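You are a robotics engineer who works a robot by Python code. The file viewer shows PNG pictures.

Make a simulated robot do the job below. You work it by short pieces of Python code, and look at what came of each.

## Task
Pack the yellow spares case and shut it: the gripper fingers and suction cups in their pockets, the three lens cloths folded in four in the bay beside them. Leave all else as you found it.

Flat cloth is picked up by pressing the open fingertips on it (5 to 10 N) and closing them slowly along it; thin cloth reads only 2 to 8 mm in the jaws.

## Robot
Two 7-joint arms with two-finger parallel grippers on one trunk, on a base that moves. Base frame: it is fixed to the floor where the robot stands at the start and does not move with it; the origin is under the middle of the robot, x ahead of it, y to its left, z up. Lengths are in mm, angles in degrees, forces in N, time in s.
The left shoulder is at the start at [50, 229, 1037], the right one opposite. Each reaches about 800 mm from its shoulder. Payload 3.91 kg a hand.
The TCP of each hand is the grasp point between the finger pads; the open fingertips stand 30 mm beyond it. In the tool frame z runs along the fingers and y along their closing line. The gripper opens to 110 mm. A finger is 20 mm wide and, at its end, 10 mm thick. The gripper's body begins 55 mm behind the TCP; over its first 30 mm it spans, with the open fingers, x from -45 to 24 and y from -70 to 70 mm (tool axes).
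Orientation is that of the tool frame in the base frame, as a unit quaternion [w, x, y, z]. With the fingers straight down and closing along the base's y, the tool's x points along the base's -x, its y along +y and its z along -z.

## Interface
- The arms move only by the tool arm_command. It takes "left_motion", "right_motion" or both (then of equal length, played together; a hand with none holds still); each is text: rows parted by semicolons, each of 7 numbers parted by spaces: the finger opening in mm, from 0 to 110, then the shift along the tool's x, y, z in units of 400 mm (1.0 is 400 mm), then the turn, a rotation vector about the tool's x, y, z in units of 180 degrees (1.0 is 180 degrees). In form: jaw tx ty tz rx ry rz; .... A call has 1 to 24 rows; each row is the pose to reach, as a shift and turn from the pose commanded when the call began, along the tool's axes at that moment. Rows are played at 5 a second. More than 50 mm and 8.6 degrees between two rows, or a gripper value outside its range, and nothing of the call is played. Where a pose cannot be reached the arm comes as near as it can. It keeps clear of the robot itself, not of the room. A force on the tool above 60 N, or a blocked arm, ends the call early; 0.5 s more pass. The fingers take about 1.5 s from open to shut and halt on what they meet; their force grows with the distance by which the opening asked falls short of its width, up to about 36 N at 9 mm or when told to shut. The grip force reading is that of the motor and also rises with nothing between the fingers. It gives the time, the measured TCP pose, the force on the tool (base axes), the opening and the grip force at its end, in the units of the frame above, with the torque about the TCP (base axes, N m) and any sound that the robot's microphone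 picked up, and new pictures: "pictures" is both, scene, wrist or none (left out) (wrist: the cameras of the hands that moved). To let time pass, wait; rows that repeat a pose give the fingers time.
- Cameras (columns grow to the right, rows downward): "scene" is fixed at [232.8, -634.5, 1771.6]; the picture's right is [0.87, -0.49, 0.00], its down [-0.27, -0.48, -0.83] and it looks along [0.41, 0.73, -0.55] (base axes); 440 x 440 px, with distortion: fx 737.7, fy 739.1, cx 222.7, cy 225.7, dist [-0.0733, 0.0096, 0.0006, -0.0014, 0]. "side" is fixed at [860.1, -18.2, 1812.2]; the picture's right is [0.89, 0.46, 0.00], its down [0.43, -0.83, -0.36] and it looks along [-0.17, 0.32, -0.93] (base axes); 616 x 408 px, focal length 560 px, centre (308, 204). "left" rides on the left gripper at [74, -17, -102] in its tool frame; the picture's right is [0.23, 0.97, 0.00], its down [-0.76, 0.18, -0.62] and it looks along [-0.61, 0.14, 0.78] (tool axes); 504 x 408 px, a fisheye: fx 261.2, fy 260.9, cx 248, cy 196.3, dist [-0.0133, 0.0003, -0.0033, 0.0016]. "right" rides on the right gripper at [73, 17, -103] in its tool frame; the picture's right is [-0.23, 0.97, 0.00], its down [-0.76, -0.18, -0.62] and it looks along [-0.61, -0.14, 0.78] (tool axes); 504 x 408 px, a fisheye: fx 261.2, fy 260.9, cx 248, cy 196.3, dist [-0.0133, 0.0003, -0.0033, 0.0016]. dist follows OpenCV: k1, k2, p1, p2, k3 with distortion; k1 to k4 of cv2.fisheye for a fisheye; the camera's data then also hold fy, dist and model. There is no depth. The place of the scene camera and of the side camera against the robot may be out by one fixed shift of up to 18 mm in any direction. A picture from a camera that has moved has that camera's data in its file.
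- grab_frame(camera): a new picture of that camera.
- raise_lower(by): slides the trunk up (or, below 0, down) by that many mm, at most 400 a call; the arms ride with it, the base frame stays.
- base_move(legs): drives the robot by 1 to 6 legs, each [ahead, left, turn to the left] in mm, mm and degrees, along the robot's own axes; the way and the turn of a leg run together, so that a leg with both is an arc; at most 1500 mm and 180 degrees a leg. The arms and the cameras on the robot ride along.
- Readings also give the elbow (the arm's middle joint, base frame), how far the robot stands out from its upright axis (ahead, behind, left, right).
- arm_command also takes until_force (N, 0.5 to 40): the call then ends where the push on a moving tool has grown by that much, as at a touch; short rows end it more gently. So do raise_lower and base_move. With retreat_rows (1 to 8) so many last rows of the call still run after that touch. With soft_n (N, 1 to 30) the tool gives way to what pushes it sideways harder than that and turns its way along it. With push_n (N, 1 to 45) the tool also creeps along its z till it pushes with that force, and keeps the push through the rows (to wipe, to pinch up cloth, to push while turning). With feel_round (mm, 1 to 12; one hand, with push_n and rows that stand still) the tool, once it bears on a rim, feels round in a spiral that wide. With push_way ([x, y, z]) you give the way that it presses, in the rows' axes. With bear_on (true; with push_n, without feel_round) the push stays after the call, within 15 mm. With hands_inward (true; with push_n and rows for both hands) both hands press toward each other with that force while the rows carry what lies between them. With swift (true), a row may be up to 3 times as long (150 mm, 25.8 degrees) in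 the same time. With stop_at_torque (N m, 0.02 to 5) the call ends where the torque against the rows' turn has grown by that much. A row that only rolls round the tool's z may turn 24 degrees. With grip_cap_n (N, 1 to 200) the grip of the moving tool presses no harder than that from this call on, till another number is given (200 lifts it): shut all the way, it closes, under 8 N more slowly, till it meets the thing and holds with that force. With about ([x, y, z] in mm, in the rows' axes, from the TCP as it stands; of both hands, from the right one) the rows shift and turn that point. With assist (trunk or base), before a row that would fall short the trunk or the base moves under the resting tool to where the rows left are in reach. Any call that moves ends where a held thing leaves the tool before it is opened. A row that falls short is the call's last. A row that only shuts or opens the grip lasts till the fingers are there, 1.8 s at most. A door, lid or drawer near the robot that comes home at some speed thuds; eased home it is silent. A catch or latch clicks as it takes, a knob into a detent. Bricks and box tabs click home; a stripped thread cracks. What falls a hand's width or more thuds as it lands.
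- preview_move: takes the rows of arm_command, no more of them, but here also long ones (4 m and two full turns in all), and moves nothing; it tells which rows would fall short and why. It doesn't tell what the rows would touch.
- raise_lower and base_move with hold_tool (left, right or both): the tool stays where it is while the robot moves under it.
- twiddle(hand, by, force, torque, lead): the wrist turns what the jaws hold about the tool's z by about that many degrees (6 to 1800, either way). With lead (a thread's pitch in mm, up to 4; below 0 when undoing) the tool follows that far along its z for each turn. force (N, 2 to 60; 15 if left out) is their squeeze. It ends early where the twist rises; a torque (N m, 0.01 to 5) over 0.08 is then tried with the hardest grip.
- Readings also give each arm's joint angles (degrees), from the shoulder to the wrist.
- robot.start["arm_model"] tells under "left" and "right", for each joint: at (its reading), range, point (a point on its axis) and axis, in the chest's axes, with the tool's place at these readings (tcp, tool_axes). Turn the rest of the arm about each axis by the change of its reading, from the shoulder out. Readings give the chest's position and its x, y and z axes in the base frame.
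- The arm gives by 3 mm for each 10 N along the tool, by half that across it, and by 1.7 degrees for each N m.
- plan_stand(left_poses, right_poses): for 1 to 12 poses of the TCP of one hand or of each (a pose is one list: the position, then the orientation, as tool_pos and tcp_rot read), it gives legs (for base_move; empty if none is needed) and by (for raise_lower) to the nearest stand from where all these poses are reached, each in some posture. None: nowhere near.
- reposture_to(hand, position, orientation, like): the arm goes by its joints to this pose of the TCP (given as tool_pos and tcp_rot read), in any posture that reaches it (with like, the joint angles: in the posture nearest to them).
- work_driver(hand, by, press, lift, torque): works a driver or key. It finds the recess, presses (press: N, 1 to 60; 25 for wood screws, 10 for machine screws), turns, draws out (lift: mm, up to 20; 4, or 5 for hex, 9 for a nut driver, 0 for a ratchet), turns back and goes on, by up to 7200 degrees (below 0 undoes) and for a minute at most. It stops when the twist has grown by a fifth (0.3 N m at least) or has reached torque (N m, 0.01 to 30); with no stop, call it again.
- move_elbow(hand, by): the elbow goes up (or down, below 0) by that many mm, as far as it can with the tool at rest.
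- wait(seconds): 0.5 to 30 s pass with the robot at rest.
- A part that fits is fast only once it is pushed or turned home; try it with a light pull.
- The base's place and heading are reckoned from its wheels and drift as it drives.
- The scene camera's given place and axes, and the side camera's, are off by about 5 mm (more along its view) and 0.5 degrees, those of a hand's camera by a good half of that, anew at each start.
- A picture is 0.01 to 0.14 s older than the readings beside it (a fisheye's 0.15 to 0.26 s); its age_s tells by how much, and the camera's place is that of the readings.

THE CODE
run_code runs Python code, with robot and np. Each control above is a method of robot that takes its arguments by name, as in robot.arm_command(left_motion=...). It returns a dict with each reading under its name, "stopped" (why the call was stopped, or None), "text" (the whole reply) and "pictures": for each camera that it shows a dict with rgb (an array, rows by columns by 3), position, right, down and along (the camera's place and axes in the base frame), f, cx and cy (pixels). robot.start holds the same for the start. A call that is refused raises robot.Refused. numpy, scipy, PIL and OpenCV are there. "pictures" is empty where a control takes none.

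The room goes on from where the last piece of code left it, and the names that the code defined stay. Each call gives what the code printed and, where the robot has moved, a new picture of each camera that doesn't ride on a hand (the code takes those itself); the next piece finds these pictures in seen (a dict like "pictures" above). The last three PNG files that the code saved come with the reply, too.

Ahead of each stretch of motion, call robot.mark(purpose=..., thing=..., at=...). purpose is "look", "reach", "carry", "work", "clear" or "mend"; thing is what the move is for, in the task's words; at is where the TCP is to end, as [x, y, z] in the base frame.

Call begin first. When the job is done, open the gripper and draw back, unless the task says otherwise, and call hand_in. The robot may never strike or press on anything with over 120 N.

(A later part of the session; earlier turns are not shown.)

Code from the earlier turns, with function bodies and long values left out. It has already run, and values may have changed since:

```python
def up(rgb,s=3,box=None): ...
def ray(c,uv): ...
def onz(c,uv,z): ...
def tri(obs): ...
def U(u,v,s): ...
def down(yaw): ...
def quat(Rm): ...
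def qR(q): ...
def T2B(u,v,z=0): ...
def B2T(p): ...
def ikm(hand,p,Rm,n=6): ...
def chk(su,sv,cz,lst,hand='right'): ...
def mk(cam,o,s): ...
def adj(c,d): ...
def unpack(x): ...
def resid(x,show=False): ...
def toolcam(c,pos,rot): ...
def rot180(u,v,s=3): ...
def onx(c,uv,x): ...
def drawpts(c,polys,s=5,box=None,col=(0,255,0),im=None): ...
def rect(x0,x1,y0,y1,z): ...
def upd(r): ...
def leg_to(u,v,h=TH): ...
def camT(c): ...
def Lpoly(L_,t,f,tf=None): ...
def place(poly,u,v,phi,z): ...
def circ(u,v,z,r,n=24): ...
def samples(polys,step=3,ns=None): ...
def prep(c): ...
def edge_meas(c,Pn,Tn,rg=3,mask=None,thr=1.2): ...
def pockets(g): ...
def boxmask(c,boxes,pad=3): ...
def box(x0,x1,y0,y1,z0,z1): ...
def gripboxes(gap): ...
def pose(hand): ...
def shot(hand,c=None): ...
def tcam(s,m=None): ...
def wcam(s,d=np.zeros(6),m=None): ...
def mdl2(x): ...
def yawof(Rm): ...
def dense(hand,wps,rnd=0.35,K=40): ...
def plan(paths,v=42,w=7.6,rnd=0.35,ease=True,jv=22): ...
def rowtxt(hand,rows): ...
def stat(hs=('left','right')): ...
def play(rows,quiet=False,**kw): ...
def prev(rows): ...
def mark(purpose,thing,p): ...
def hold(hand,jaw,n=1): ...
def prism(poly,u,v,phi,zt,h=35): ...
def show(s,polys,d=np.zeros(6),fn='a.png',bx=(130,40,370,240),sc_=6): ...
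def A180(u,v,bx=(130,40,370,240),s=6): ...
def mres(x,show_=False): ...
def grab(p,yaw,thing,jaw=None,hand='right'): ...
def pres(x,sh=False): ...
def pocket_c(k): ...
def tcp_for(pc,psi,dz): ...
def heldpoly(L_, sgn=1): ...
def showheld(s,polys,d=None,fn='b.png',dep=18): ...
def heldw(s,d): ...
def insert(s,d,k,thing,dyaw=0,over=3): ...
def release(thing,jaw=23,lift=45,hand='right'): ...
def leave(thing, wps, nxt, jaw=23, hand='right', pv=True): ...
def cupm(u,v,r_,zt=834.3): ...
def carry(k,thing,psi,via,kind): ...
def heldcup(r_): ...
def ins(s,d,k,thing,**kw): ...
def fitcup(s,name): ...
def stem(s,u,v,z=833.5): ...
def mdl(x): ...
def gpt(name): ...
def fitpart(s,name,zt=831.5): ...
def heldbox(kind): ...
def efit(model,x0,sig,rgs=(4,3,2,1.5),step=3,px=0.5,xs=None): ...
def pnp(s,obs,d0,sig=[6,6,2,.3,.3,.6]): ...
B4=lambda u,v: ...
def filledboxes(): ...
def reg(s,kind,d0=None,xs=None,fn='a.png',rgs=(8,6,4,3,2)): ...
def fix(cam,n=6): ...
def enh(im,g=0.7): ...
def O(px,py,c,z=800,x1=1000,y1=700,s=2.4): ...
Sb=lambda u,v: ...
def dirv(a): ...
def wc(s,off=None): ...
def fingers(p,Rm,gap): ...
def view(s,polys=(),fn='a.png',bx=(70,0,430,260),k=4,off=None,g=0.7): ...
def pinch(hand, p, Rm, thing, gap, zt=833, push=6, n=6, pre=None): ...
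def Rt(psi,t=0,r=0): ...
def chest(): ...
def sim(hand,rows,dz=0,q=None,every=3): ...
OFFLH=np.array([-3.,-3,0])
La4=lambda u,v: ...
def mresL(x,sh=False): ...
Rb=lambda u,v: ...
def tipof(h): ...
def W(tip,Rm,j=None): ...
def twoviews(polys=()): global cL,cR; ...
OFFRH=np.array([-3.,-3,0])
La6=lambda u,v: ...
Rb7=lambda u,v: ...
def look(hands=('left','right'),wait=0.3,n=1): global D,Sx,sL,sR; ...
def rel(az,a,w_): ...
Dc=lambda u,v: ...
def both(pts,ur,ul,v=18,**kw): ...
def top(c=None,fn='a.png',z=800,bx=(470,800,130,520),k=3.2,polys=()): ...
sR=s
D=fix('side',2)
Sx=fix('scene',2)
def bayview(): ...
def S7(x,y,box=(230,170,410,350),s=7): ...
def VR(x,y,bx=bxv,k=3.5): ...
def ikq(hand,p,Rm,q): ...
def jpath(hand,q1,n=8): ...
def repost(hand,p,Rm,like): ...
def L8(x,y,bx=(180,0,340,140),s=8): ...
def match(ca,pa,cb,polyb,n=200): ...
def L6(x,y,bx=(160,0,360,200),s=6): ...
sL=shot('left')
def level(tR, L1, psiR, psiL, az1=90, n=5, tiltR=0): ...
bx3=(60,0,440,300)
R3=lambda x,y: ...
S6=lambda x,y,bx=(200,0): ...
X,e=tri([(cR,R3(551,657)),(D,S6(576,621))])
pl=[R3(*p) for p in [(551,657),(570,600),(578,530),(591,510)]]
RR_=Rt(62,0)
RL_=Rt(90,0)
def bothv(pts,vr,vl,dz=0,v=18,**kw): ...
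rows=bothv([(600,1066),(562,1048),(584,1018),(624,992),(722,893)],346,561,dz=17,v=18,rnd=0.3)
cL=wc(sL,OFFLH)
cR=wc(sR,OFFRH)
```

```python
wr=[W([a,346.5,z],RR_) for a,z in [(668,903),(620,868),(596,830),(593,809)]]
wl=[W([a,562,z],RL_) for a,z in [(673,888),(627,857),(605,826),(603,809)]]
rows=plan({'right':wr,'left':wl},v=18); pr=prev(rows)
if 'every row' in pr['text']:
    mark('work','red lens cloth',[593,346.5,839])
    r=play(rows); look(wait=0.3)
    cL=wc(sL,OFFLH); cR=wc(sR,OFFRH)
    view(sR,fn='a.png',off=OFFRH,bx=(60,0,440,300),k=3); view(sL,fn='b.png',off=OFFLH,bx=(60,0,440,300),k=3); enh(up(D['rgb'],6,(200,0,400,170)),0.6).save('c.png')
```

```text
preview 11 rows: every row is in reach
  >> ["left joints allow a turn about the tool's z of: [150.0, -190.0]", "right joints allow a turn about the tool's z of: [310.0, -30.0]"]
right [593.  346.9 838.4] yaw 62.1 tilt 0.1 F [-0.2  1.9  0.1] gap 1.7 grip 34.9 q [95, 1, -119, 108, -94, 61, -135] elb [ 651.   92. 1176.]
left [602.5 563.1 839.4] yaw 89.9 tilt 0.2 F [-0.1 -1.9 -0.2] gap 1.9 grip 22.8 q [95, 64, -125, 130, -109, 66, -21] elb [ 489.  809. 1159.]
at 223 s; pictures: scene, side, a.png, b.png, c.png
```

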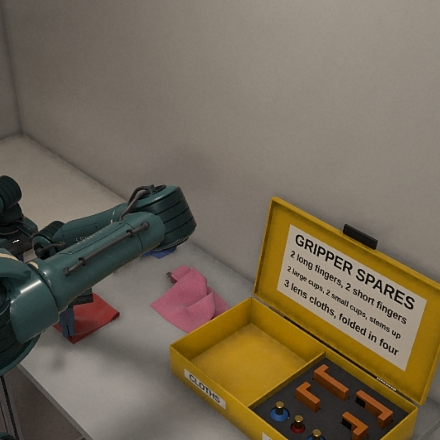

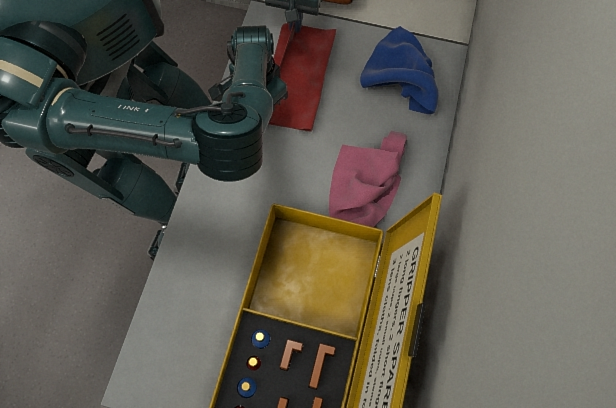

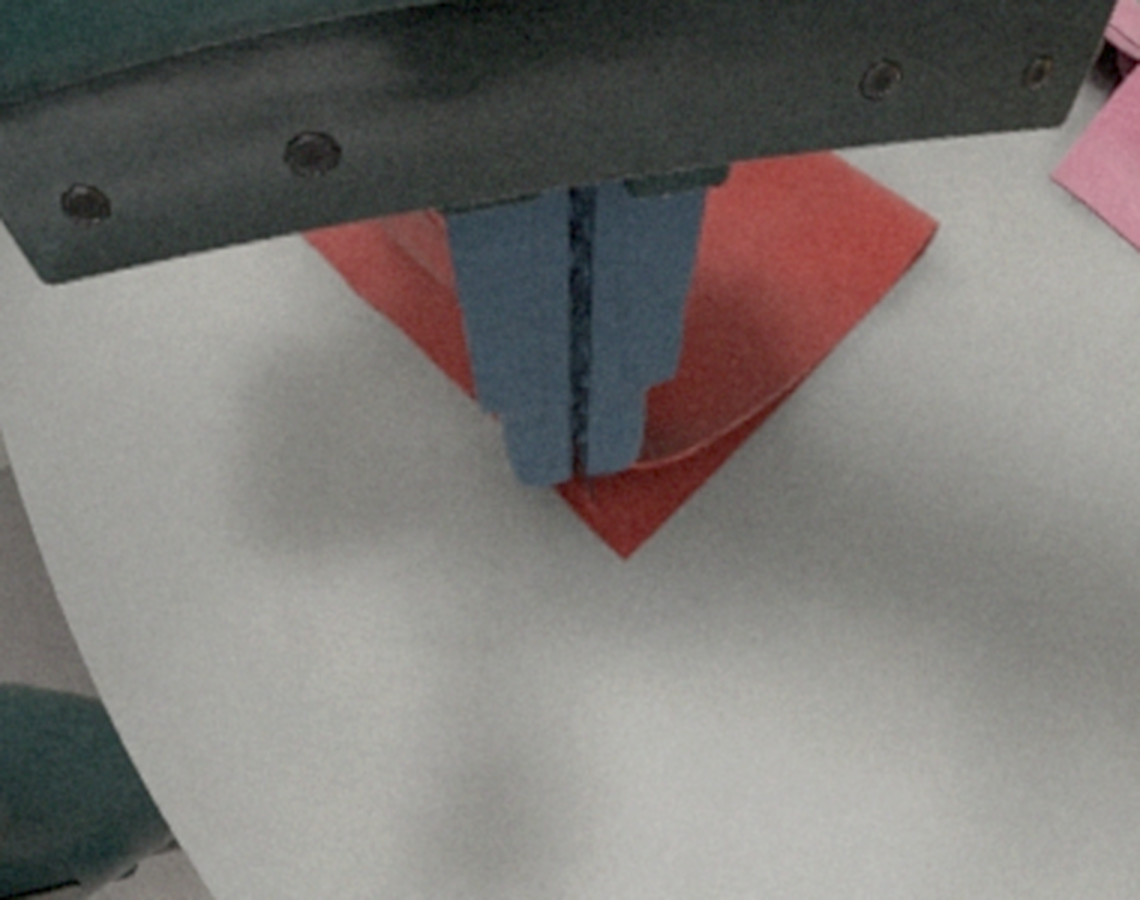

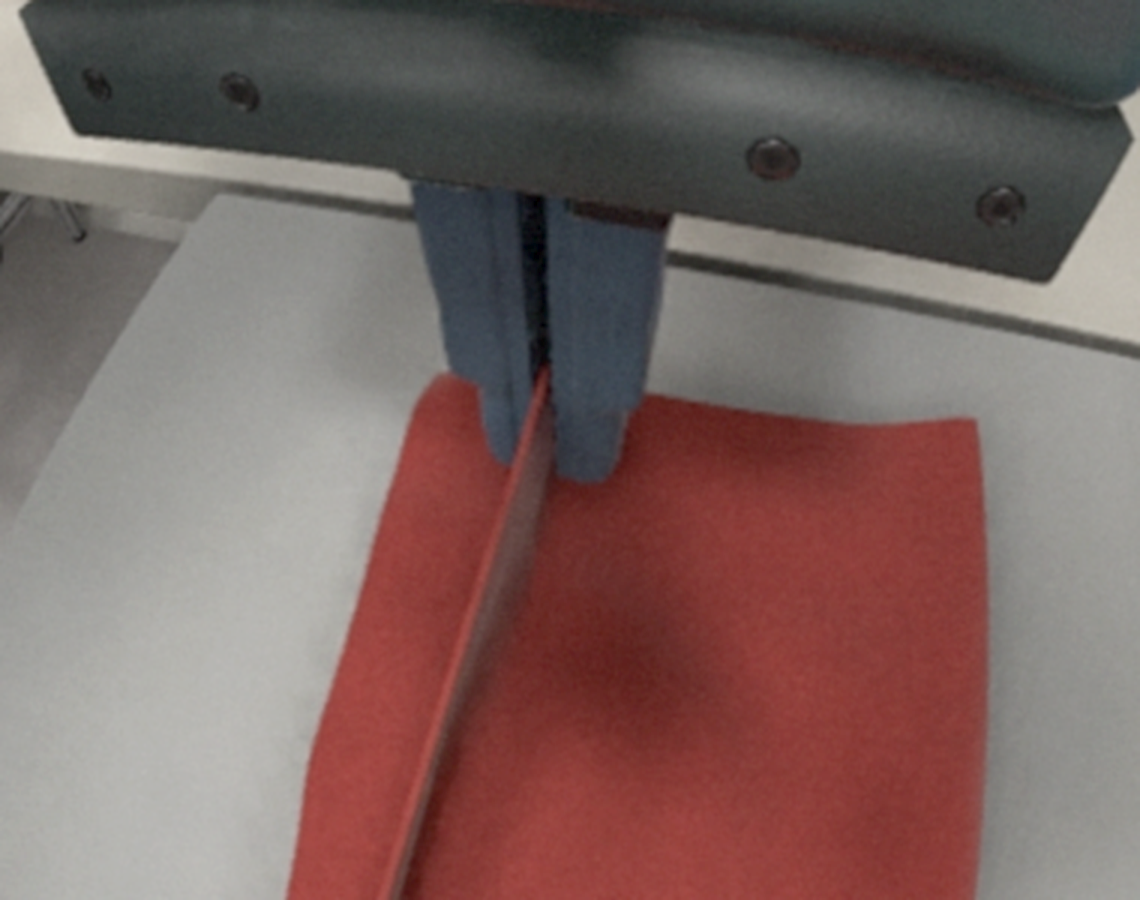

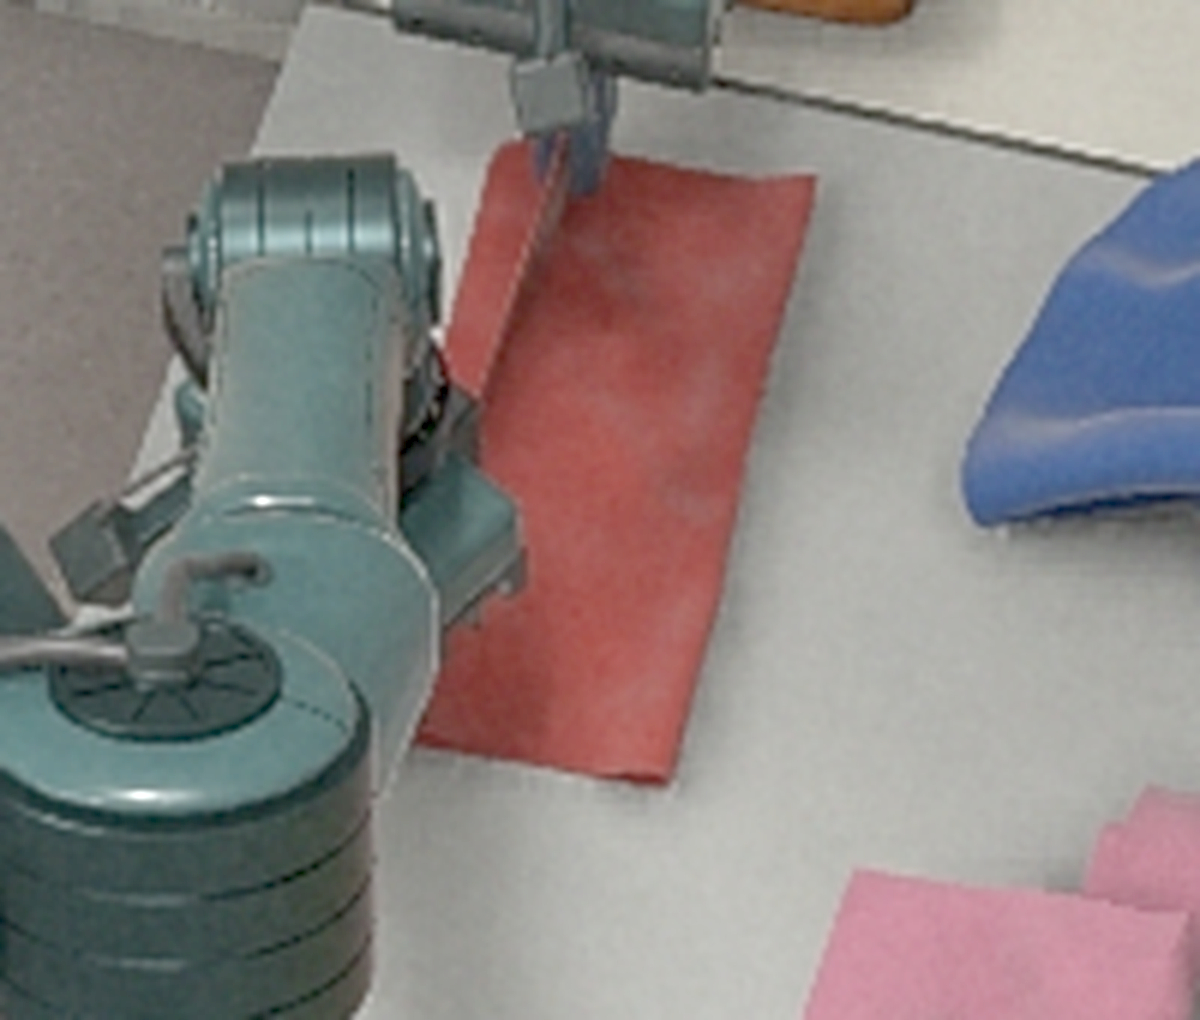

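```python
mark('clear','red lens cloth',[593,346,880])
pR,_=pose('right'); pL,_=pose('left')
rows0={'right':[(pR,RR_,10),(pR,RR_,20),(pR+[0,0,3],RR_,20)],'left':[(pL,RL_,10),(pL,RL_,20),(pL+[0,0,3],RL_,20)]}
r=play(rows0,quiet=True)
mark('reach','pink lens cloth',[790,310,900])
rows=plan({'right':[W([593,346.5,850],RR_,20),W([680,330,900],35,30),W([790,310,870],0,36)],
           'left':[W([603,562,850],RL_,20),W([650,555,940],Rt(90,30),24),W([715,520,1035],Rt(90,72),26)]},v=34,w=7)
pr=prev(rows)
if 'every row' in pr['text']:
    r=play(rows); look(wait=0.3)
    cL=wc(sL,OFFLH); cR=wc(sR,OFFRH)
    top(D,'a.png',bx=(540,940,120,640),k=2.4); top(cR,'b.png',bx=(700,900,200,400),k=5); top(cL,'c.png',bx=(540,800,280,640),k=3)
```

```text
>> ["left joints allow a turn about the tool's z of: [150.0, -190.0]", "right joints allow a turn about the tool's z of: [310.0, -30.0]"]
preview 13 rows: every row is in reach
  >> ["left joints allow a turn about the tool's z of: [80.0, -280.0]", "right joints allow a turn about the tool's z of: [300.0, -50.0]"]
right [790.7 310.2 899.7] yaw 0.1 tilt 0.1 F [ 0.1  0.4 -0.5] gap 35.0 grip 0.1 q [98, 6, -115, 74, -75, 69, -116] elb [ 650.   65. 1191.]
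left [ 715.6  549.  1044.5] yaw 88.8 tilt 72.1 F [-0.9  0.8  1.5] gap 25.9 grip 0.1 q [95, 75, -106, 99, -15, 64, -94] elb [ 439.  831. 1161.]
at 227 s; pictures: scene, side, a.png, b.png, c.png
```

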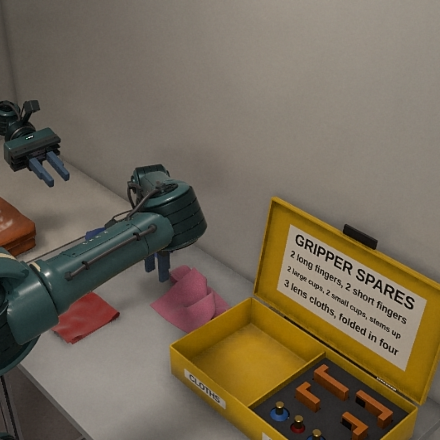

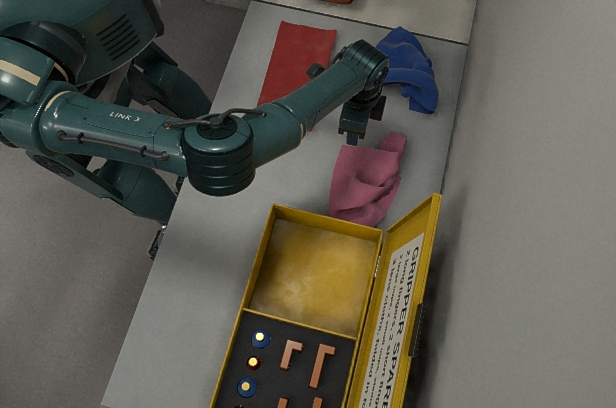

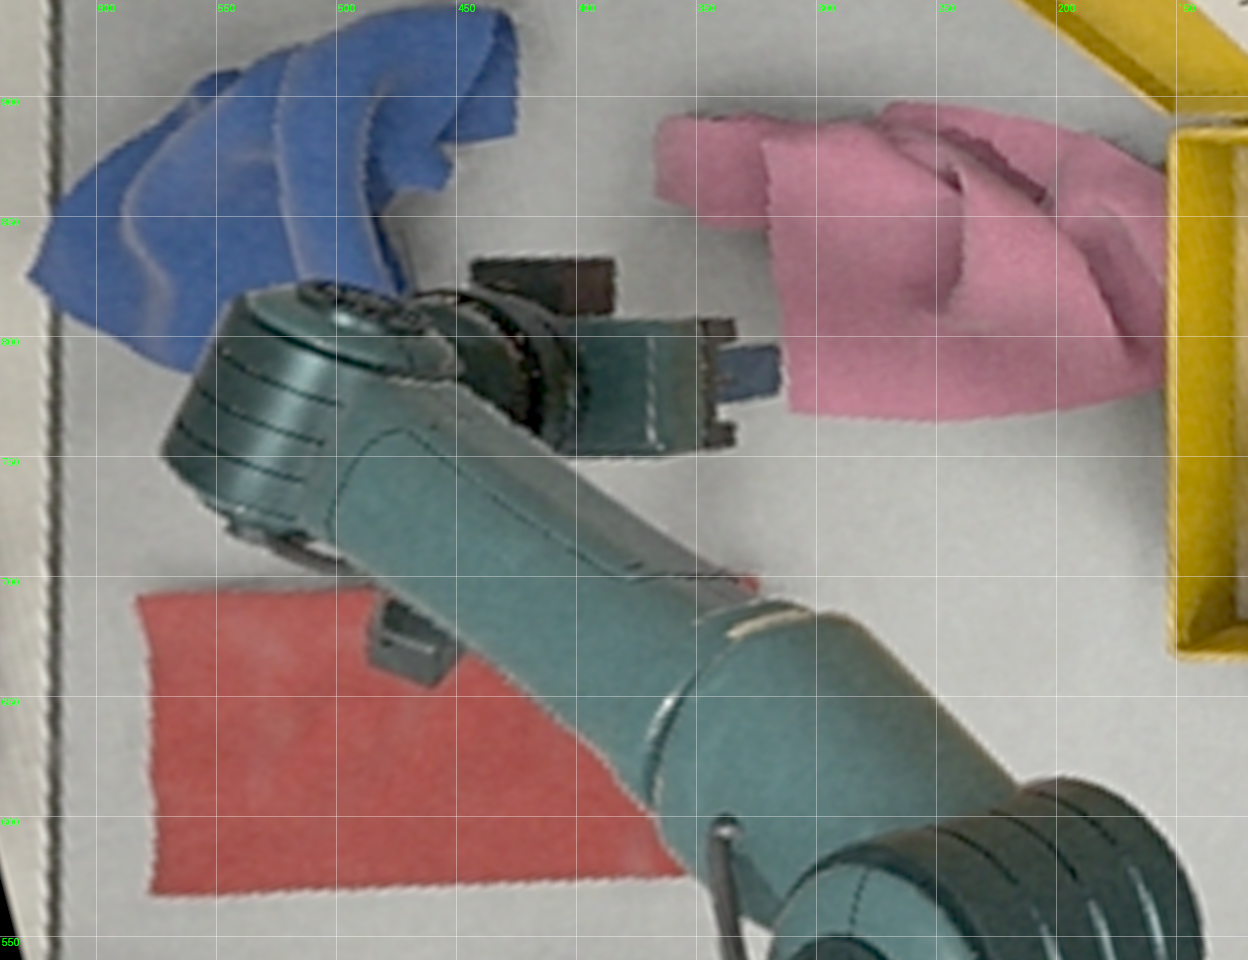

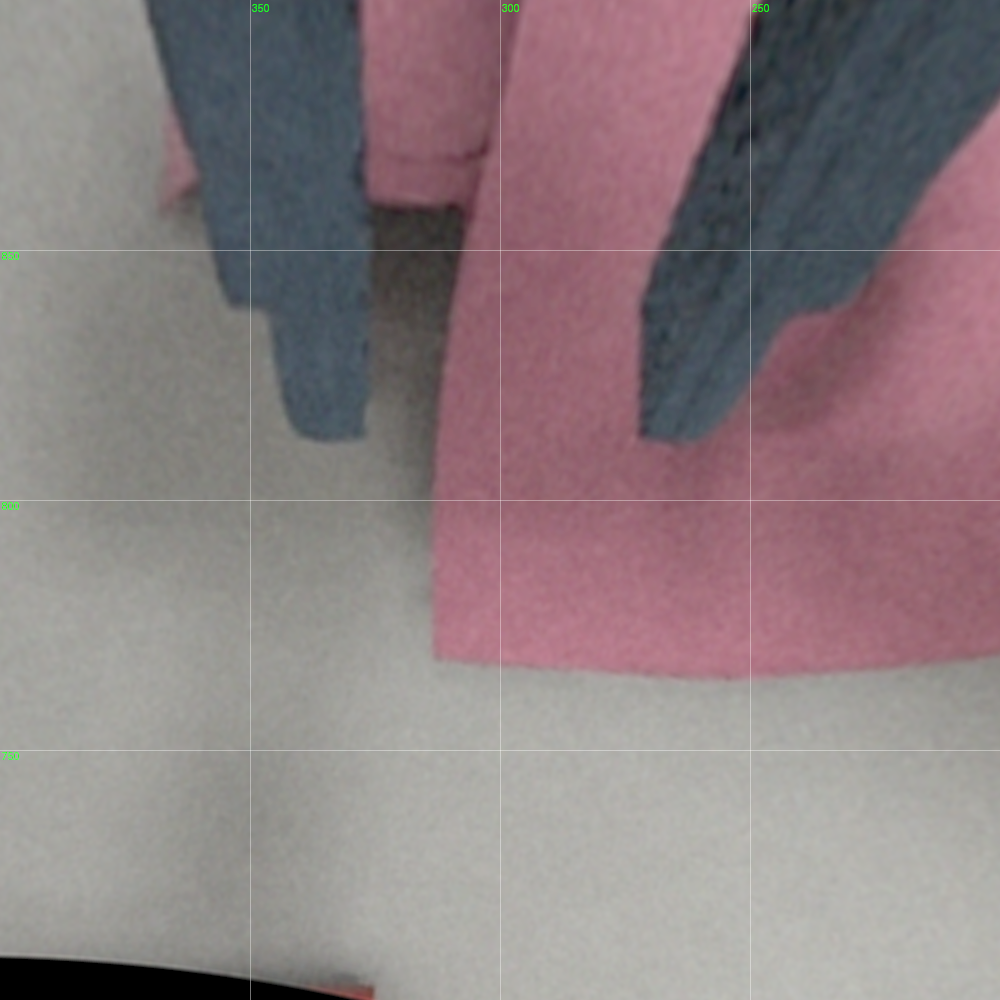

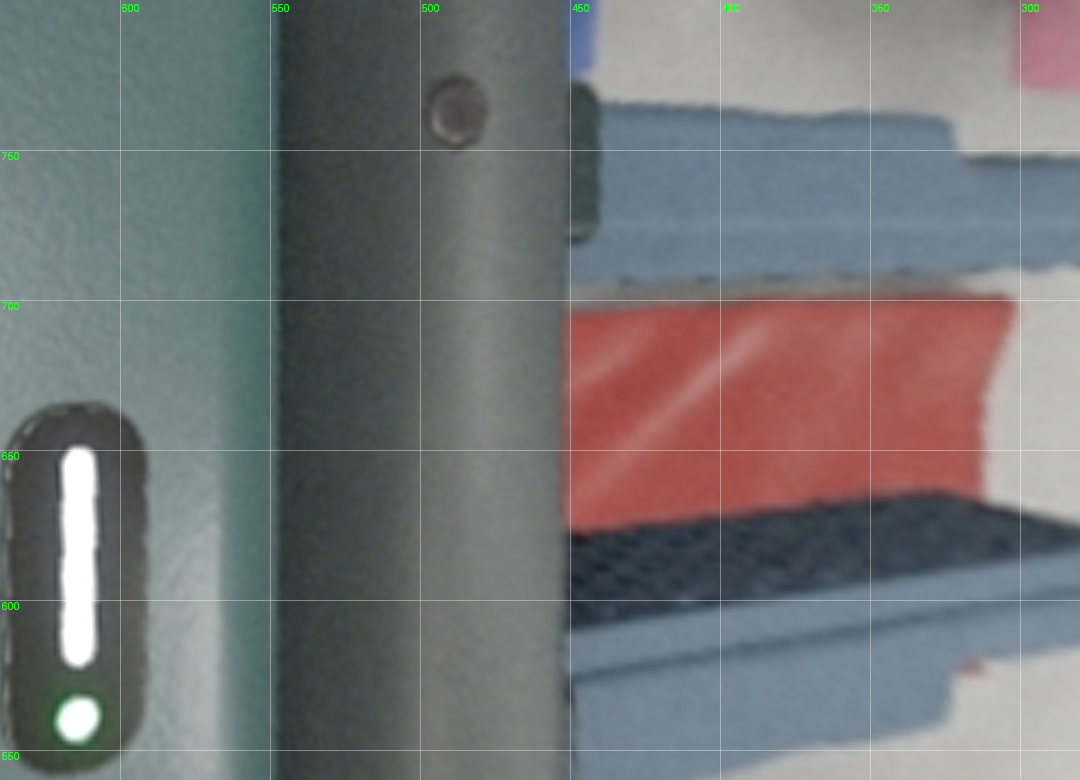

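```python
s=pinch('right',[787.5,310.3],0,'pink lens cloth',36,zt=833,push=6)
view(s,fn='b.png',off=OFFRH,bx=(130,20,370,220),k=5)
```

```text
>> ["right joints allow a turn about the tool's z of: [300.0, -50.0]"]
  >> ["right joints allow a turn about the tool's z of: [300.0, -50.0]"]
right [787.9 311.  829.8] yaw 0.2 tilt 0.5 F [0.4 0.5 5.7] gap 2.2 grip 31.6 q [90, 4, -118, 71, -80, 63, -116] elb [ 652.   75. 1149.]
at 236 s; pictures: scene, side, b.png
```

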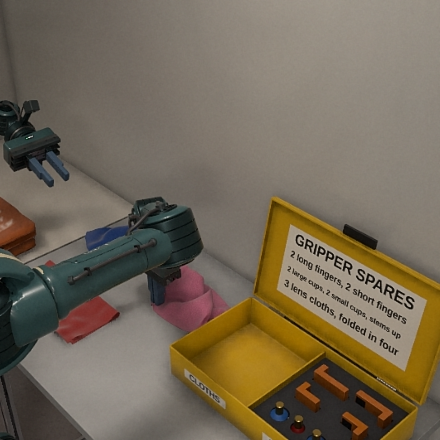

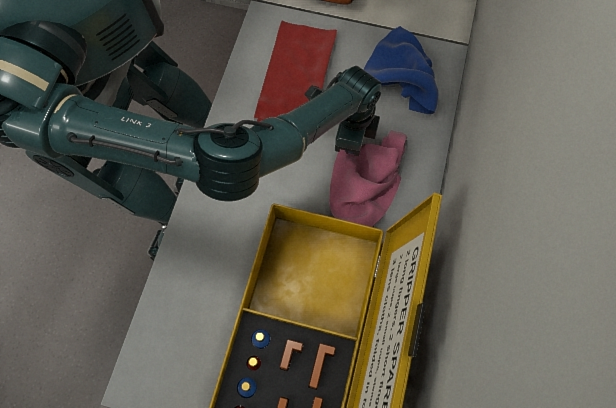

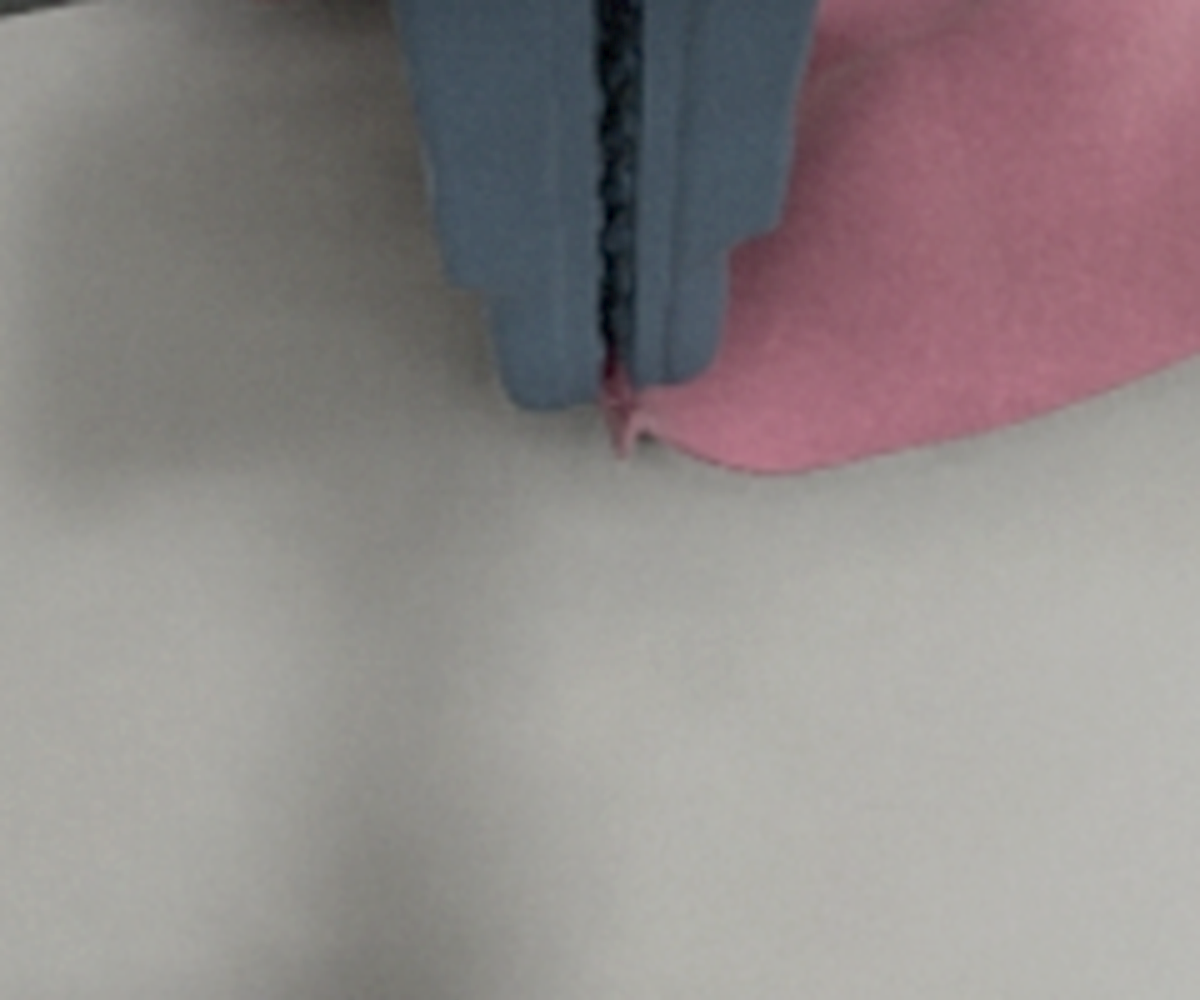

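```python
mark('carry','pink lens cloth',[765,280,1225])
rows=plan({'right':[W([790,305,900],0),W([790,285,1080],10),W([765,280,1195],30)]},v=34)
pr=prev(rows)
if 'every row' in pr['text']:
    r=play(rows); look(wait=2.0); twoviews()
    enh(up(sL['tc']['rgb'],6,(160,0,360,200)),0.55).save('a.png'); enh(up(D['rgb'],6,(260,0,430,170)),0.6).save('c.png')
```

```text
preview 13 rows: every row is in reach
  >> ["right joints allow a turn about the tool's z of: [350.0, -20.0]"]
right [ 766.5  280.1 1222.7] yaw 29.7 tilt 0.3 F [-0.   0.3 -0.5] gap 2.2 grip 31.9 q [124, 10, -95, 65, -60, 104, -152] elb [ 599.   45. 1328.]
at 241 s; pictures: scene, side, b.png, a.png, c.png
```

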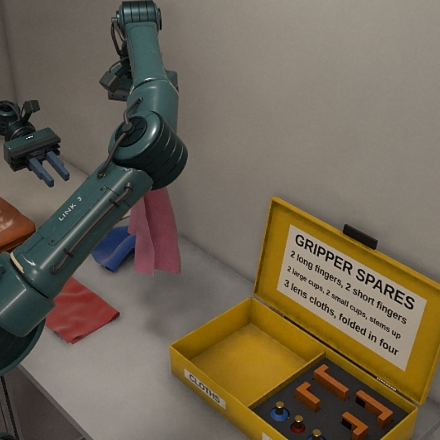

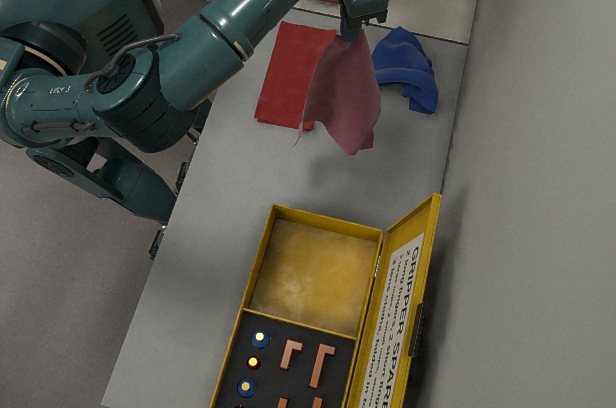

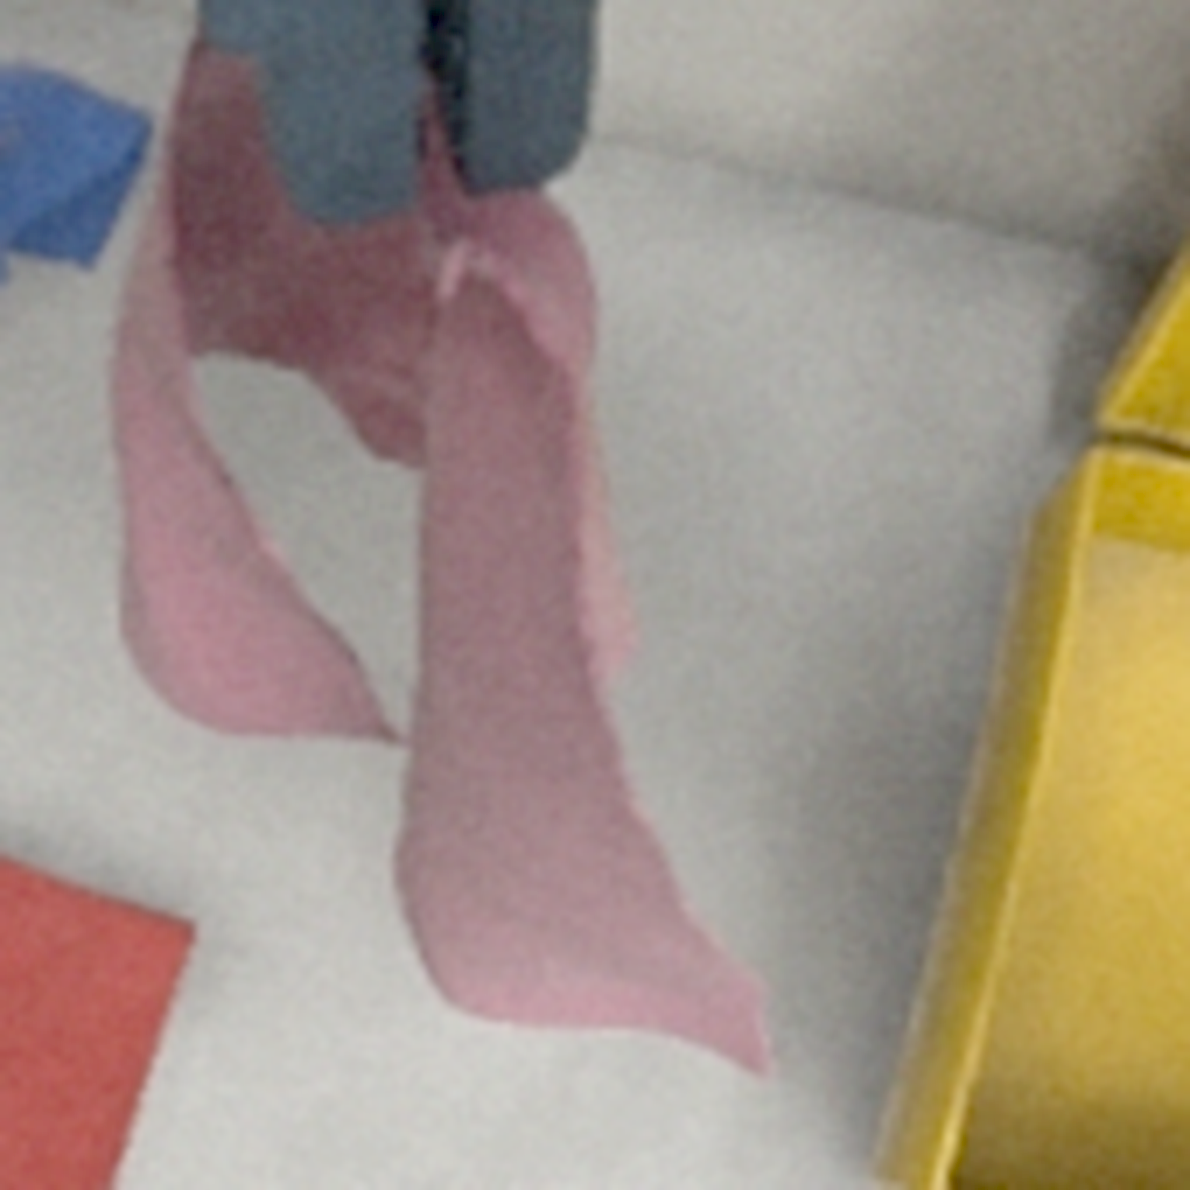

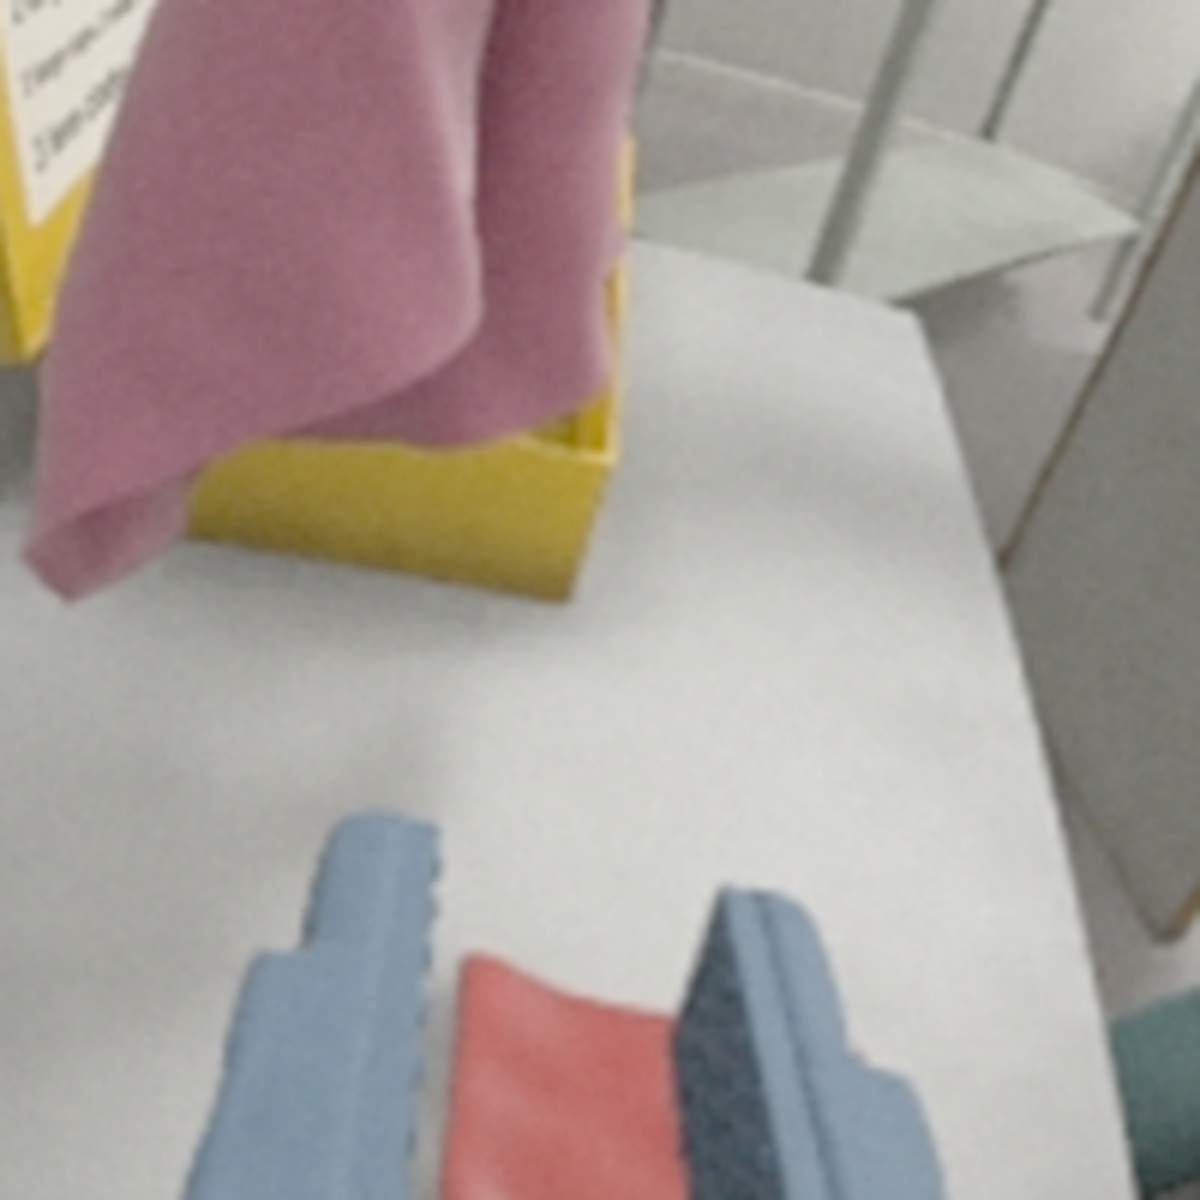

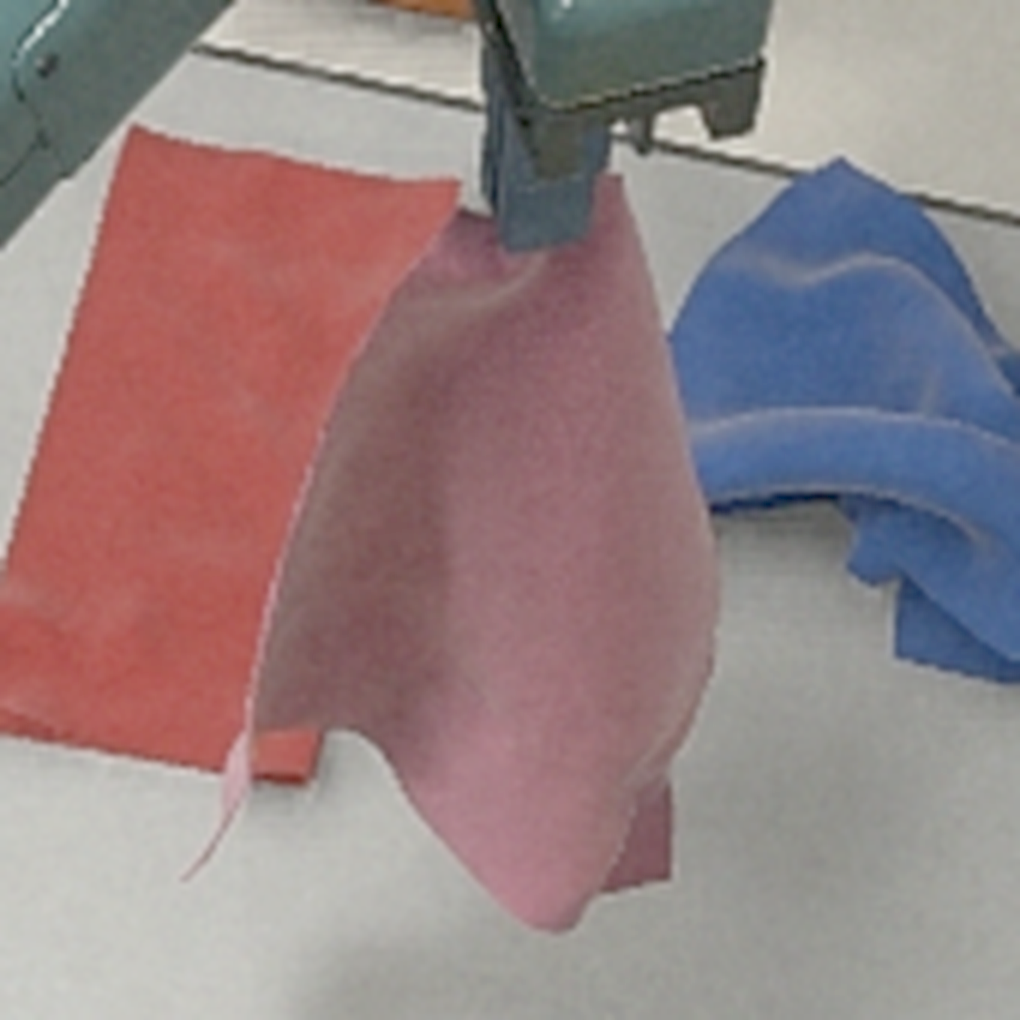

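```python
S6b=lambda x,y:S6(x,y,(260,0))
tR=tipof('right')+OFFRH; print(tR)
X,e=tri([(cR,Rb7(768,1078)),(D,S6b(182,881))]); print('E2 corner',X.round(),e,np.linalg.norm(X-tR))
def ondist(c,uv,p,L):
    d=ray(c,uv); o=np.array(c['position']); b=d@(o-p); t=-b+np.sqrt(b*b-((o-p)@(o-p)-L*L)); return o+t*d
for nm,p,L in [('E1 corner',(405,745),225),('e1a',(230,735),228),('e1b',(125,630),232),('E2 low',(680,1035),238),('E2 low2',(470,1015),240),('E2 low3',(398,860),245),('E2 up',(760,985),215),('E2 up2',(690,915),195)]:
    print(nm,ondist(cR,Rb7(*p),tR,L).round())
print(tri([(cL,L6(478,315)),(cR,Rb7(250,738))]), tri([(cL,L6(600,390)),(cR,Rb7(450,1000))]))
enh(up(Sx['rgb'],7,(90,150,230,300)),0.55).save('a.png'); enh(up(sR['tc']['rgb'],5,(130,0,330,200)),0.55).rotate(180).save('b.png')
```

```text
[ 763.3307103   277.1556261  1192.70047981]
E2 corner [698. 196. 975.] [[-0.0, -1.7], [1.4, -0.0]] 241.4613589051532
E1 corner [747. 278. 968.]
e1a [739. 310. 968.]
e1b [752. 336. 969.]
E2 low [705. 213. 971.]
E2 low2 [699. 251. 963.]
E2 low3 [726. 273. 951.]
E2 up [716. 205. 996.]
E2 up2 [ 725.  222. 1010.]
(array([734.36992526, 301.89282117, 997.20964795]), [[-0.9, -0.3], [0.3, -0.9]]) (array([700.35383684, 255.3279323 , 961.30693129]), [[-0.6, -0.2], [0.3, -0.6]])
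at 241 s; pictures: a.png, b.png
```

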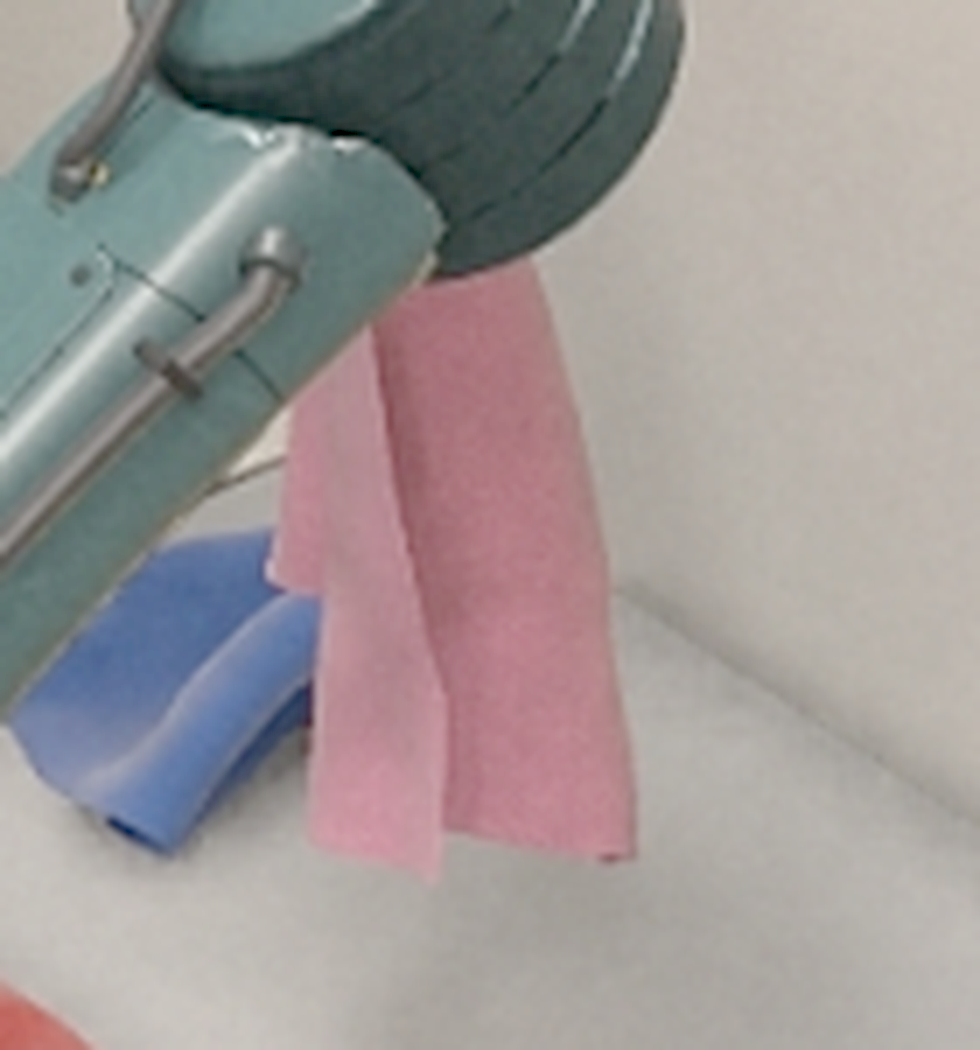

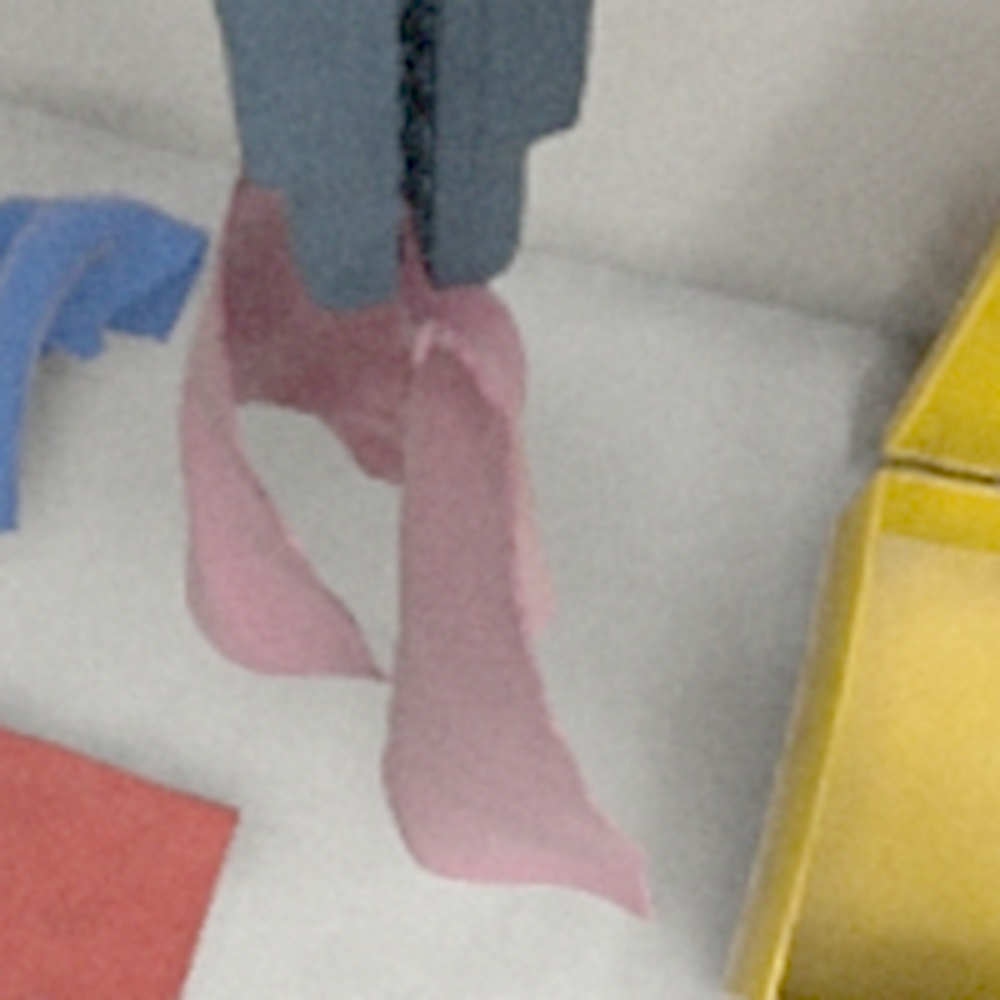

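```python
mark('reach','pink lens cloth',[780,452,1010])
RL=Rt(90,76)
rows=plan({'right':[W([755,280,1198],-26),W([745,280,1202],-82),W([735,280,1205],-138)],'left':[W([740,495,1025],Rt(90,73),26),W([762,465,1015],Rt(90,75),26),W([780,425,1008],RL,26)]},v=25,w=7.5)
pr=prev(rows)
if 'every row' in pr['text']:
    r=play(rows); look(wait=2.0); twoviews()
    enh(up(sL['tc']['rgb'],6,(160,0,360,200)),0.55).save('a.png'); enh(up(D['rgb'],6,(260,0,430,170)),0.6).save('c.png')
    enh(up(sR['tc']['rgb'],5,(130,0,330,200)),0.55).rotate(180).save('b.png')
```

```text
preview 24 rows: every row is in reach
  >> ["left joints allow a turn about the tool's z of: [90.0, -290.0]", "right joints allow a turn about the tool's z of: [180.0, -190.0]"]
right [ 735.5  279.7 1234.7] yaw -137.8 tilt 0.1 F [-0.2  0.2 -0.5] gap 1.9 grip 31.4 q [143, 7, -121, 72, -34, 92, 8] elb [ 536.   57. 1400.]
left [ 780.1  453.9 1015.2] yaw 91.7 tilt 75.9 F [-0.8  1.1  1.6] gap 25.9 grip 0.1 q [88, 56, -104, 89, -7, 54, -100] elb [ 530.  782. 1145.]
at 248 s; pictures: scene, side, a.png, c.png, b.png
```

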